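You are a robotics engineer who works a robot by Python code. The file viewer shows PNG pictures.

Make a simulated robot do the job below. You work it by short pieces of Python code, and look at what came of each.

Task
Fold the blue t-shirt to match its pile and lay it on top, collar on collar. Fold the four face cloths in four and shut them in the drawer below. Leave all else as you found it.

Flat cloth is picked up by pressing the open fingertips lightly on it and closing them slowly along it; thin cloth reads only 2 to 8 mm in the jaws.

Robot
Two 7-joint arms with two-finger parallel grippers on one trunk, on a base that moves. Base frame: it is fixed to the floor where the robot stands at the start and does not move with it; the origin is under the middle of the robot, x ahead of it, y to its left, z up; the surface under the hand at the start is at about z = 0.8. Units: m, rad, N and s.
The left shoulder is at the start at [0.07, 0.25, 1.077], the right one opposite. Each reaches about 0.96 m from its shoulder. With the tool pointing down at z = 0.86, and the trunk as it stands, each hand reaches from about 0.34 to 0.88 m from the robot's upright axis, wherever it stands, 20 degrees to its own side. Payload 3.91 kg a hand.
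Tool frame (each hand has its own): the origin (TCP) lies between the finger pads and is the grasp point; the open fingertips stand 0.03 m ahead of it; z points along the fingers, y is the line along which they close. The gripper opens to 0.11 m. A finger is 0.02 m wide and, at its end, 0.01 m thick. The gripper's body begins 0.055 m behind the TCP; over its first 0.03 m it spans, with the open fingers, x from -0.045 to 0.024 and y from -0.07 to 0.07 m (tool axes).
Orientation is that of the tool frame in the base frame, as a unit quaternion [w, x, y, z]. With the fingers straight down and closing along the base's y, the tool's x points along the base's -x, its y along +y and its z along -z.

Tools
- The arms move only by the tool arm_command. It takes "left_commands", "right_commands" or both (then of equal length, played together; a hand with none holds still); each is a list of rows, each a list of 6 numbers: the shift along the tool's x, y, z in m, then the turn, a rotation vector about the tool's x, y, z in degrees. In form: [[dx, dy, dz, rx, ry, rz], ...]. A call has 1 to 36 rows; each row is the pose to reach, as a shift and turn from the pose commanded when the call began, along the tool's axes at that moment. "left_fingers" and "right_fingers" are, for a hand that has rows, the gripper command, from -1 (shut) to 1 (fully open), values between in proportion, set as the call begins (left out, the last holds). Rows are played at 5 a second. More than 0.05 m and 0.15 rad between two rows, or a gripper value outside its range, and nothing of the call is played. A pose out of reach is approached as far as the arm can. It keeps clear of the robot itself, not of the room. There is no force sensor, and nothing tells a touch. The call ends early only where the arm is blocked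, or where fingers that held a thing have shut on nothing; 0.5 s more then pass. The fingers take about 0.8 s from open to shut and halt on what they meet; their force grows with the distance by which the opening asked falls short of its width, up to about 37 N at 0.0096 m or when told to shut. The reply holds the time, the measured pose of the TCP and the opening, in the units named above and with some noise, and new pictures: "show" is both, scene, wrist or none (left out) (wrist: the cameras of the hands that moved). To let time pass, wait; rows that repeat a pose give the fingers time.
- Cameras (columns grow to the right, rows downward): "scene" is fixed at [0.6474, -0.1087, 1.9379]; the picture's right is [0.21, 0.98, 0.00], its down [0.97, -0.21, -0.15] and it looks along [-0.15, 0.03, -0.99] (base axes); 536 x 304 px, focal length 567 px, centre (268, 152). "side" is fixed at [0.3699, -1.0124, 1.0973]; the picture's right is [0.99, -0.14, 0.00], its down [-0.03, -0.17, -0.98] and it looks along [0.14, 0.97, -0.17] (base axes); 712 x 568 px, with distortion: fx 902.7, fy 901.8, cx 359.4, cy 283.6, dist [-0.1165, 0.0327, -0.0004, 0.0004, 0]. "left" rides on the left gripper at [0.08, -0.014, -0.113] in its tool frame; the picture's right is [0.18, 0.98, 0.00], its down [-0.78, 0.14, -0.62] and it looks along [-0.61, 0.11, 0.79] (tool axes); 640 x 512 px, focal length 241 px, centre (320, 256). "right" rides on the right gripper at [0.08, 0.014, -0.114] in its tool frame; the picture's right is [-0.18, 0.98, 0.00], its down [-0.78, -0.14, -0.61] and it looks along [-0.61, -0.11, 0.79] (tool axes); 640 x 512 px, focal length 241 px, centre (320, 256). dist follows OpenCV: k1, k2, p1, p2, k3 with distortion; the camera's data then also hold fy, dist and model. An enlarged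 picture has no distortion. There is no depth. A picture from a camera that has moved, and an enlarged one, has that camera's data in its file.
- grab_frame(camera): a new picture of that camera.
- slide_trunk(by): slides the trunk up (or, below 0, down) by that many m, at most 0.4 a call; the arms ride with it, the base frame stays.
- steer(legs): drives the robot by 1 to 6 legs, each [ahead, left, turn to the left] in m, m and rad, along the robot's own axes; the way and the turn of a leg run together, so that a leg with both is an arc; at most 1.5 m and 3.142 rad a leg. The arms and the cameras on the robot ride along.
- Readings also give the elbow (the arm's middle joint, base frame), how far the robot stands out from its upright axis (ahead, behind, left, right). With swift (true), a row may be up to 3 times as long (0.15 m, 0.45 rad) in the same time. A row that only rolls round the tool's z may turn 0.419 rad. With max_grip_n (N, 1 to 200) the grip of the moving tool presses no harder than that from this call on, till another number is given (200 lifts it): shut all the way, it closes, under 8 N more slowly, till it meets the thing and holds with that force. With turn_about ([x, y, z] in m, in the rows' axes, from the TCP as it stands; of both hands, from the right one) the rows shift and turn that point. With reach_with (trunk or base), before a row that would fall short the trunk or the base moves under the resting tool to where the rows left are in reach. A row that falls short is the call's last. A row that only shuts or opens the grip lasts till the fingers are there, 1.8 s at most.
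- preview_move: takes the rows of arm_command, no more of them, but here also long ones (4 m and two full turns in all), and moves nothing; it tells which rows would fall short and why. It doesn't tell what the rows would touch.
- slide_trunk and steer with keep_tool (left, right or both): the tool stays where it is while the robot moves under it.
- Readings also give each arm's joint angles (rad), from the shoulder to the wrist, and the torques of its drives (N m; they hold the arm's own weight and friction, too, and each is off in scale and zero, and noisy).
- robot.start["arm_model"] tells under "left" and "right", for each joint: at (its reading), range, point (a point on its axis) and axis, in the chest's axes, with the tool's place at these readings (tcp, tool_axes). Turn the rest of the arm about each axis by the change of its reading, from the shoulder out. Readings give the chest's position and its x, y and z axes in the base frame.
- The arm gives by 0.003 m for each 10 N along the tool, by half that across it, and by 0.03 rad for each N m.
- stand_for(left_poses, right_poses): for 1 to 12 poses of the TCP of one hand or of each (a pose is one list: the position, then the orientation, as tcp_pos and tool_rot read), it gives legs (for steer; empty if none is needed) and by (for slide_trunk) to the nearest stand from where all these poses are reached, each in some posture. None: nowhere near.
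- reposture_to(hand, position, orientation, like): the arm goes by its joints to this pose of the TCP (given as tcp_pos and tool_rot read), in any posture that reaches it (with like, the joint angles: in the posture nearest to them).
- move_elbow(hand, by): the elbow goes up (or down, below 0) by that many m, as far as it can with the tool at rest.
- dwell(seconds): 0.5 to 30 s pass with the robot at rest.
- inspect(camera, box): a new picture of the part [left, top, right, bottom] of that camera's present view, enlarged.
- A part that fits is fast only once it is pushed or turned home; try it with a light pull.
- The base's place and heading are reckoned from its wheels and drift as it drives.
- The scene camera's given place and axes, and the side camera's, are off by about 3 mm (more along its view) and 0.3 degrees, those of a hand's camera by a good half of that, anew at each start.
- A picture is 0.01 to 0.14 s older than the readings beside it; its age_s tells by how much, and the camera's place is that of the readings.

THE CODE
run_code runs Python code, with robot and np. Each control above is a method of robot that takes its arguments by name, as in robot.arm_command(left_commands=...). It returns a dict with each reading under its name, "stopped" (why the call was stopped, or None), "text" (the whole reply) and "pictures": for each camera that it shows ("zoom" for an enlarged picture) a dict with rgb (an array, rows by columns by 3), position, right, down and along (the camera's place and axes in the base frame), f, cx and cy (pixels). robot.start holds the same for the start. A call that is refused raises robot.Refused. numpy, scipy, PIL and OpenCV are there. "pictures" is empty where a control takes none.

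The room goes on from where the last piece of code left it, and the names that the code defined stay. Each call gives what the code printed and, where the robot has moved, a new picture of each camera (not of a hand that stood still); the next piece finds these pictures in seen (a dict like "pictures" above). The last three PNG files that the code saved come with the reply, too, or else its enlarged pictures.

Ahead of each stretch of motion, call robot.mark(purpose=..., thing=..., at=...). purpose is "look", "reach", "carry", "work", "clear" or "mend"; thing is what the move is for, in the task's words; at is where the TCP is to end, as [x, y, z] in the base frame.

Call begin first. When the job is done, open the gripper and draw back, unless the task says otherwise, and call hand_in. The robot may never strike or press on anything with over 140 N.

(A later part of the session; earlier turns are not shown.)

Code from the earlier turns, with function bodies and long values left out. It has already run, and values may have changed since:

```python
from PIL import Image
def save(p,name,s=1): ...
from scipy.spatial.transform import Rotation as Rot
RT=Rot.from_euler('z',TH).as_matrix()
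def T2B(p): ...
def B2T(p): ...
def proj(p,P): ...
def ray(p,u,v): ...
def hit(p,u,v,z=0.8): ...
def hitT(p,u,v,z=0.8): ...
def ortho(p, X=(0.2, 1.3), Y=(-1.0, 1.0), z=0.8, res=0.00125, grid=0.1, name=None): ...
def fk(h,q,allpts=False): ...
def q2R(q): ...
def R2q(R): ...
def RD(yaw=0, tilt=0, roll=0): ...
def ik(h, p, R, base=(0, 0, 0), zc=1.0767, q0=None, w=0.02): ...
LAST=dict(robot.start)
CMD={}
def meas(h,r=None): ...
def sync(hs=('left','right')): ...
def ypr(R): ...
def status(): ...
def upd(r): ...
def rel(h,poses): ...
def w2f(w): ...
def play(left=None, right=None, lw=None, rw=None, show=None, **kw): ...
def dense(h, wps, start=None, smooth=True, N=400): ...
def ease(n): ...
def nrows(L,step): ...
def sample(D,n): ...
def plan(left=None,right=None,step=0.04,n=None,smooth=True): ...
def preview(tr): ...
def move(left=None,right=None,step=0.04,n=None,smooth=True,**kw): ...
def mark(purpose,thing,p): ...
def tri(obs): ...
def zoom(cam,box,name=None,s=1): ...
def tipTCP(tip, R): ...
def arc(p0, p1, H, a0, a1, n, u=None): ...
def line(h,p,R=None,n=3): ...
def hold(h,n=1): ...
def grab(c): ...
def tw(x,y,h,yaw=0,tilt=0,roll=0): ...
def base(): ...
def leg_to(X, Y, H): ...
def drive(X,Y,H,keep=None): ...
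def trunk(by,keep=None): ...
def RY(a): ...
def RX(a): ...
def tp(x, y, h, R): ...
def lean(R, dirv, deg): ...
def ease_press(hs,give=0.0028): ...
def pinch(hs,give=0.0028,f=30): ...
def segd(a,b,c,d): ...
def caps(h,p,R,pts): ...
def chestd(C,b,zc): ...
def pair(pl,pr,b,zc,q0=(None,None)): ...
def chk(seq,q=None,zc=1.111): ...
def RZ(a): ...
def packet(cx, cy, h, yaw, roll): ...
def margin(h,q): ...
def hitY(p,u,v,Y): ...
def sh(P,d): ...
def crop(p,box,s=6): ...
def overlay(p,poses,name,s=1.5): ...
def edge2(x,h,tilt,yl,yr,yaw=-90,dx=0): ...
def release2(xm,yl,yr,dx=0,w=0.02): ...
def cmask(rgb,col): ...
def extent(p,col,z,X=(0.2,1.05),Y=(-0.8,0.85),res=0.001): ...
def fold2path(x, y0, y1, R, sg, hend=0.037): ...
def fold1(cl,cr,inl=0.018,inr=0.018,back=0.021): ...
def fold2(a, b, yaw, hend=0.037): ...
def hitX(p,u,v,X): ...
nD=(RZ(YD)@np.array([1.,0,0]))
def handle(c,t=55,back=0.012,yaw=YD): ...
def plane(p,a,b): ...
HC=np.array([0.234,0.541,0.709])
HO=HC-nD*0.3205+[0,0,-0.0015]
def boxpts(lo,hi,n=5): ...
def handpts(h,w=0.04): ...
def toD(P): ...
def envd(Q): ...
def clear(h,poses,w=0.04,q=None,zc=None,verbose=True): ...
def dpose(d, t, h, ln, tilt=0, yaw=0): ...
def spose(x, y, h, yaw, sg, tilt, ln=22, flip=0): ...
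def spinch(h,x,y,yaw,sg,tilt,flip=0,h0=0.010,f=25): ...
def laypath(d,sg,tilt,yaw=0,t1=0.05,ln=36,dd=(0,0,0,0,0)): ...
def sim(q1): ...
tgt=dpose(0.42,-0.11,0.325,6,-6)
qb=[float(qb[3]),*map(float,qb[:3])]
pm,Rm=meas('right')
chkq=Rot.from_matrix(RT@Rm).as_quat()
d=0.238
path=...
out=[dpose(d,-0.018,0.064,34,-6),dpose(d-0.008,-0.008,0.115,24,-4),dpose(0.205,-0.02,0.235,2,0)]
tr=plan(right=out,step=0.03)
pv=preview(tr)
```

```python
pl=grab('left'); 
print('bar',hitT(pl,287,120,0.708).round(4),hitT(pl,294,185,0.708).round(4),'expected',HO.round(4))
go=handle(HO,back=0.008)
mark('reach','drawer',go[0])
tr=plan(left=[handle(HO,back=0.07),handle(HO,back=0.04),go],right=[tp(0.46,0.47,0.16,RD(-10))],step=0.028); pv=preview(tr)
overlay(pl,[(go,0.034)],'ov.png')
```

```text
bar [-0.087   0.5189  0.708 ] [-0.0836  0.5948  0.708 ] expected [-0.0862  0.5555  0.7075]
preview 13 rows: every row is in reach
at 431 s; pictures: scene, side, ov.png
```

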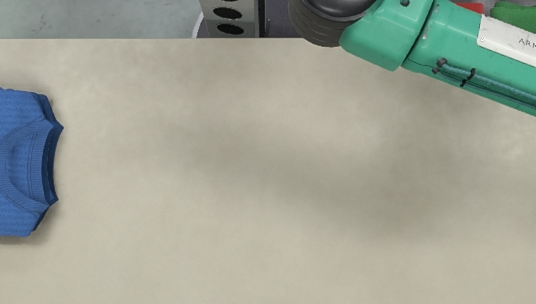

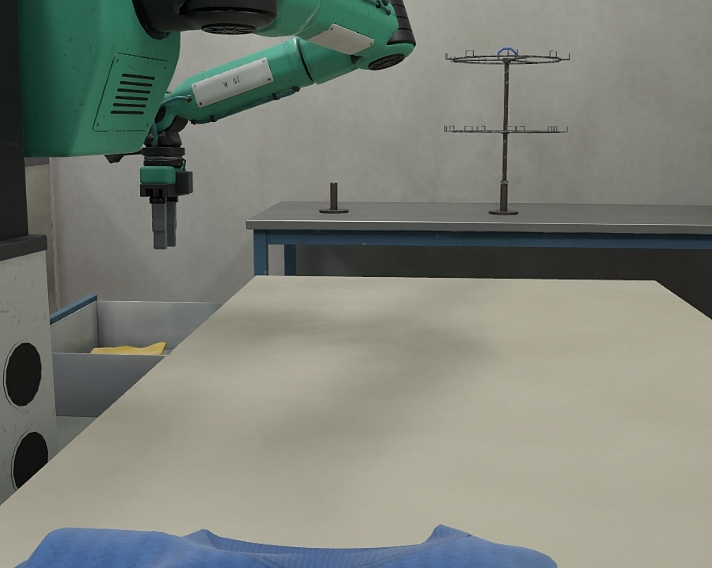

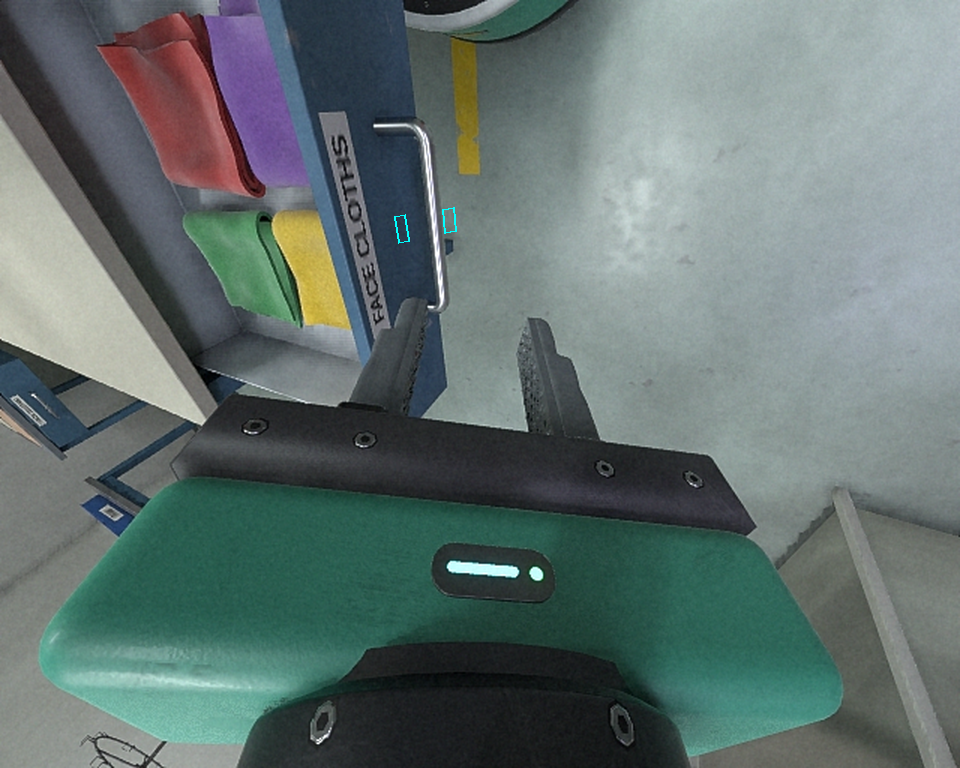

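```python
r=play(**tr,lw=0.034); status()
r=play(left=hold('left',1),lw=0,max_grip_n=35); status()
w=LAST['left_grip_width']
if 0.005<w<0.02:
    home=handle(HC+[0,0,-0.0015]+nD*0.003,back=0.008)
    mark('work','drawer',home[0])
    p0=CMD['left'][0]; n=24
    u=np.arange(1,n+1)/n; s_=1-(1-u)**3*(1+3*u)   # gentle start, long slow finish
    rows=[(p0+(home[0]-p0)*x,home[1]) for x in s_]
    print('max step',np.max(np.diff(np.r_[0,s_]))*0.3235)
    r=play(left=rows[:-1]+[home],show='both'); status()
    print('short of commanded',((home[0]-meas('left')[0])@nD).round(4),'vs first grip',((meas('left')[0]-np.array([0.2261,0.5414,0.7119]))@nD).round(4),LAST['left_joint torques'])
```

```text
left T [-0.0917  0.555   0.7123] ypr [ 87.6  -0.1 -55.2] dp [ 1.  -0.8  0.2] dr [-0.1 -0.2  0.2] w 0.0331 q [ 0.31  1.   -1.06  1.52  2.25 -0.71 -0.27]
right T [0.4598 0.4685 0.9902] ypr [-10.   -0.2   0.3] dp [-0.2 -1.5  0.2] dr [0.3 0.1 0. ] w 0.0418 q [ 1.72  1.06 -1.99  2.2  -1.69  1.29 -0.45]
clock 434.7 stopped None
left T [-0.0927  0.5548  0.7115] ypr [ 87.5  -0.2 -55.2] dp [-0.  -1.  -0.6] dr [-0.2 -0.2  0.1] w 0.0116 q [ 0.31  1.   -1.06  1.52  2.25 -0.71 -0.27]
right T [0.4592 0.4689 0.9907] ypr [-10.   -0.2   0.3] dp [-0.8 -1.1  0.7] dr [0.3 0.1 0. ] w 0.0418 q [ 1.72  1.06 -1.99  2.2  -1.69  1.29 -0.45]
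clock 435.5 stopped None
max step 0.023872282805266265
left T [0.2274 0.5415 0.7114] ypr [ 87.6  -0.1 -54.9] dp [-3.1  0.4 -0.7] dr [-0.1  0.1  0.2] w 0.0116 q [ 0.71  0.48 -1.56  1.47  1.62 -0.3   0.61]
right T [0.4593 0.4689 0.9906] ypr [-9.9 -0.2  0.3] dp [-0.7 -1.1  0.6] dr [0.3 0.1 0.1] w 0.0418 q [ 1.72  1.06 -1.99  2.2  -1.69  1.29 -0.45]
clock 440.6 stopped None
short of commanded 0.0031 vs first grip 0.0013 [26.66, -6.65, 9.86, 10.77, 0.6, 1.45, 0.23]
at 441 s; pictures: scene, right, left, side
```

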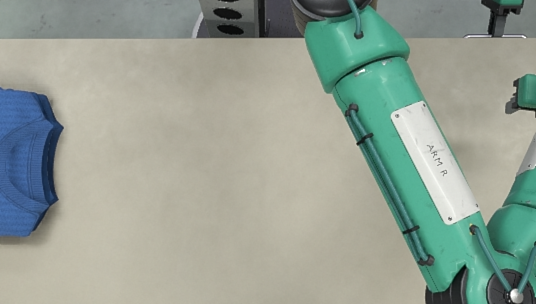

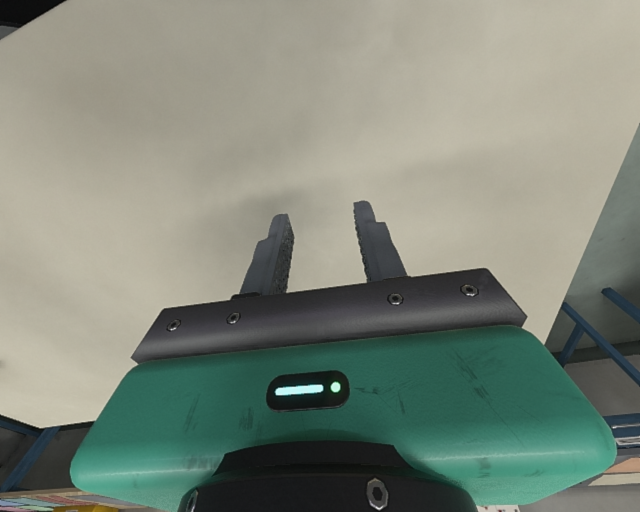

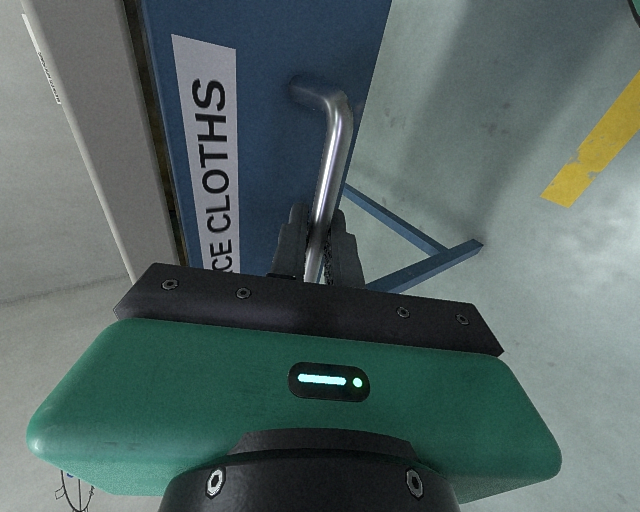

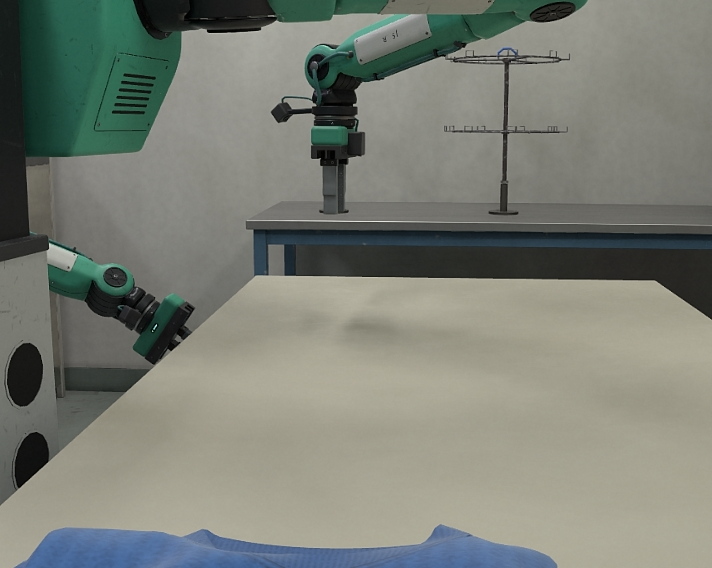

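```python
Hs=HC+[0,0,-0.002]
end=(np.array([0.04,0.55,0.87]),lean(RD(85),-nD[:2],25))
mark('clear','drawer',end[0])
play(left=[handle(Hs,back=0.008)]*3,lw=0.032)
tr=plan(left=[handle(Hs,back=0.045),handle(Hs,back=0.09),end],step=0.035); pv=preview(tr)
if 'every row' in pv['text']:
    r=play(**tr,show='both'); status()
    pl=r['pictures']['left']
    a=zoom('scene',(440,10,536,64),'z.png')
    b_=zoom('scene',(0,70,280,250),'z2.png')
    save(pl,'l.png',1.5)
```

```text
preview 10 rows: every row is in reach
left T [0.0405 0.5498 0.87  ] ypr [ 85.4   0.9 -25. ] dp [ 0.5 -0.2 -0. ] dr [-0.1  0.   0.1] w 0.0316 q [ 1.07  0.93 -1.6   2.07  1.2  -0.92  1.25]
right T [0.4597 0.4688 0.9905] ypr [-10.   -0.3   0.3] dp [-0.3 -1.2  0.5] dr [0.3 0.2 0. ] w 0.0418 q [ 1.72  1.06 -1.99  2.2  -1.69  1.29 -0.45]
clock 445.1 stopped None
at 445 s; pictures: scene, left, side, z.png, z2.png, l.png
```

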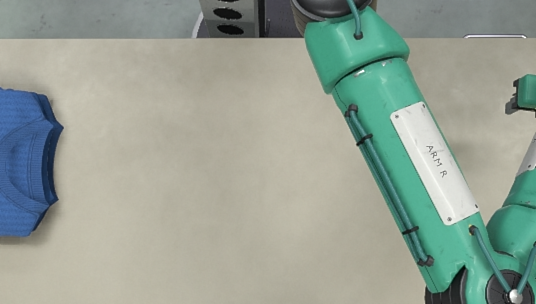

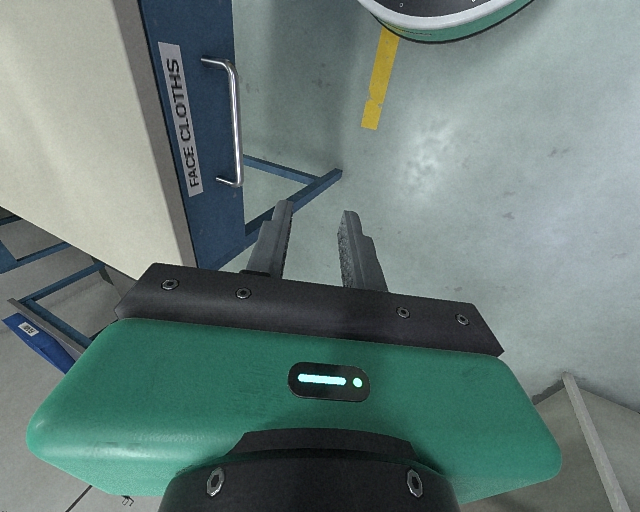

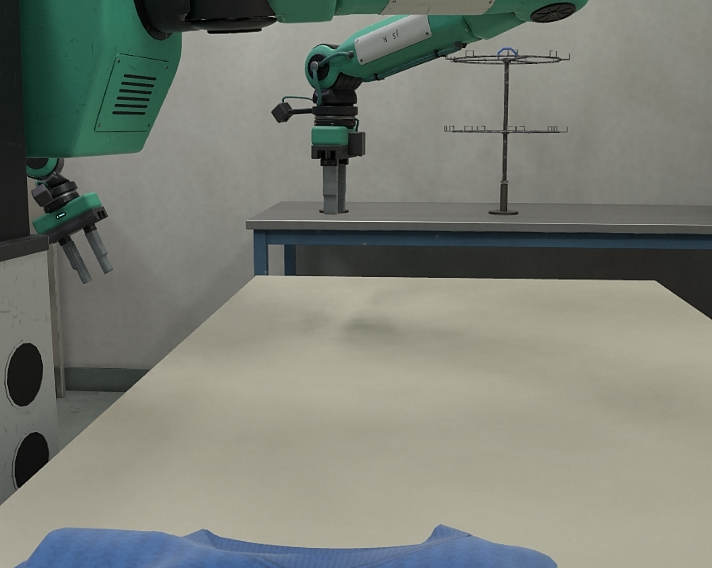

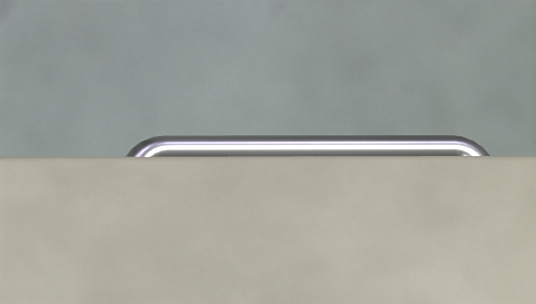

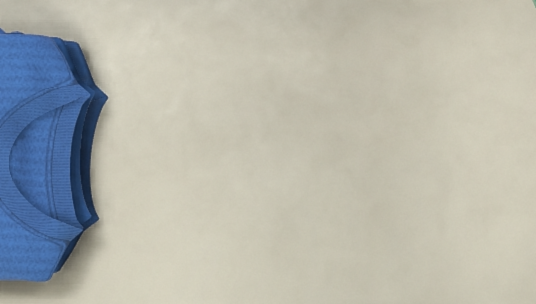

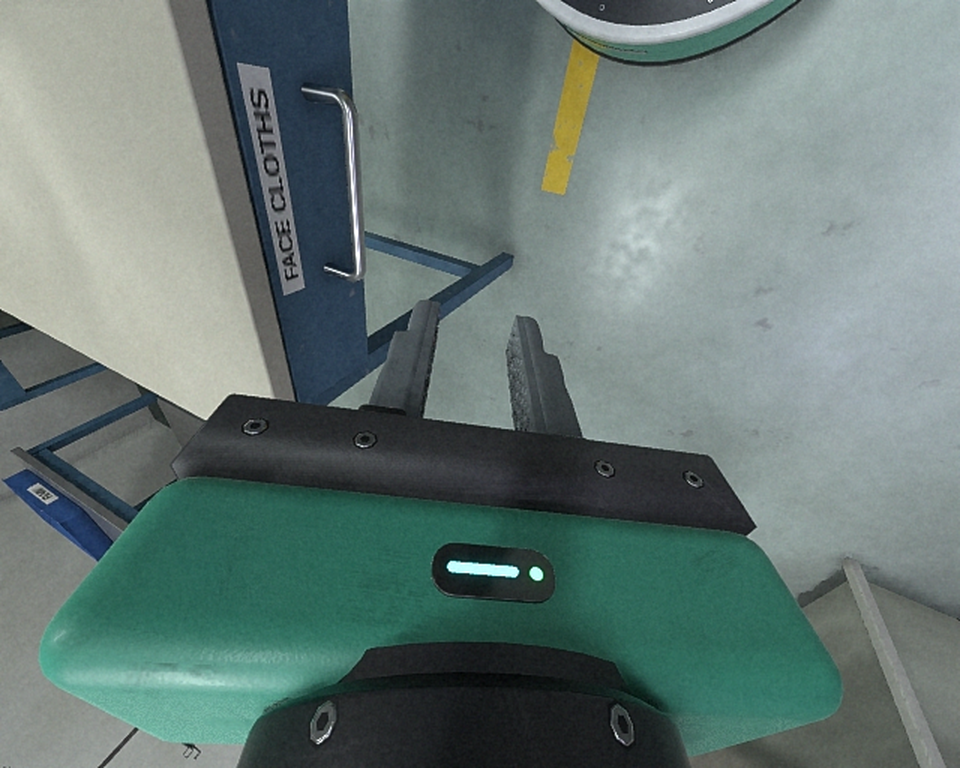

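```python
p0=robot.start['pictures']['scene']; p1=grab('scene')
A=crop(p0,(455,22,536,50),9)['rgb']; B=crop(p1,(455,22,536,50),9)['rgb']
C=crop(p0,(0,75,81,250),3)['rgb']; D=crop(p1,(0,75,81,250),3)['rgb']
W_=Image.new('RGB',(729+486,525)); W_.paste(Image.fromarray(A),(0,0)); W_.paste(Image.fromarray(B),(0,262)); W_.paste(Image.fromarray(C),(729,0)); W_.paste(Image.fromarray(D),(972,0)); W_.save('cmp.png')
for p in (p0,p1): print(p['rgb'][30:42,480:512].astype(float).mean((1,2)).round(0))
```

```text
[128. 128. 130. 127. 104. 222. 216. 105. 147. 152. 149. 149.]
[126. 125. 127. 125.  98. 203. 201. 100. 150. 153. 150. 151.]
at 445 s; pictures: cmp.png
```

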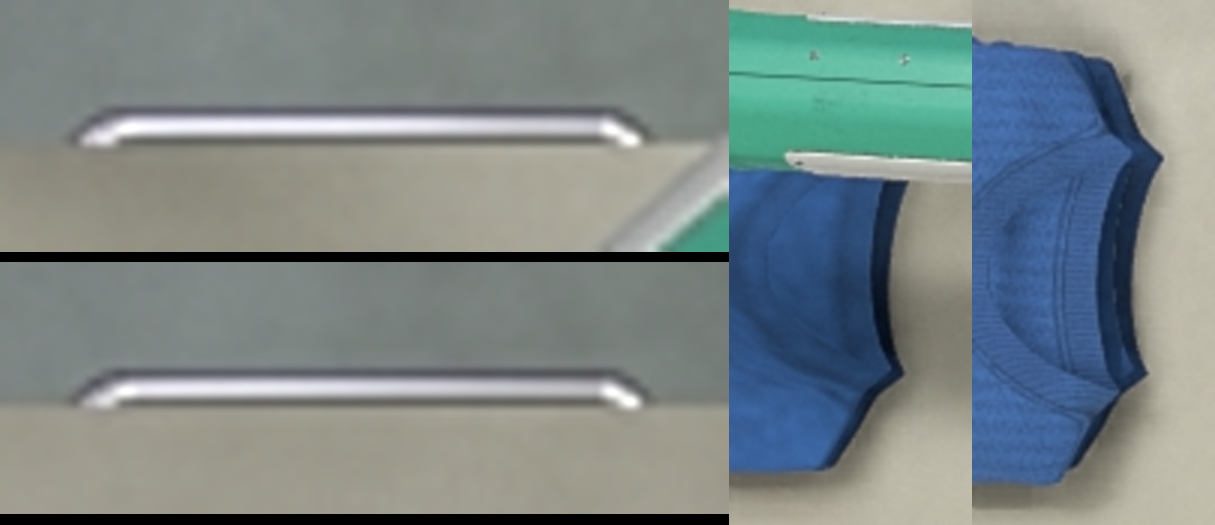

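Request:
hand_in()

```text
Handed in.
```

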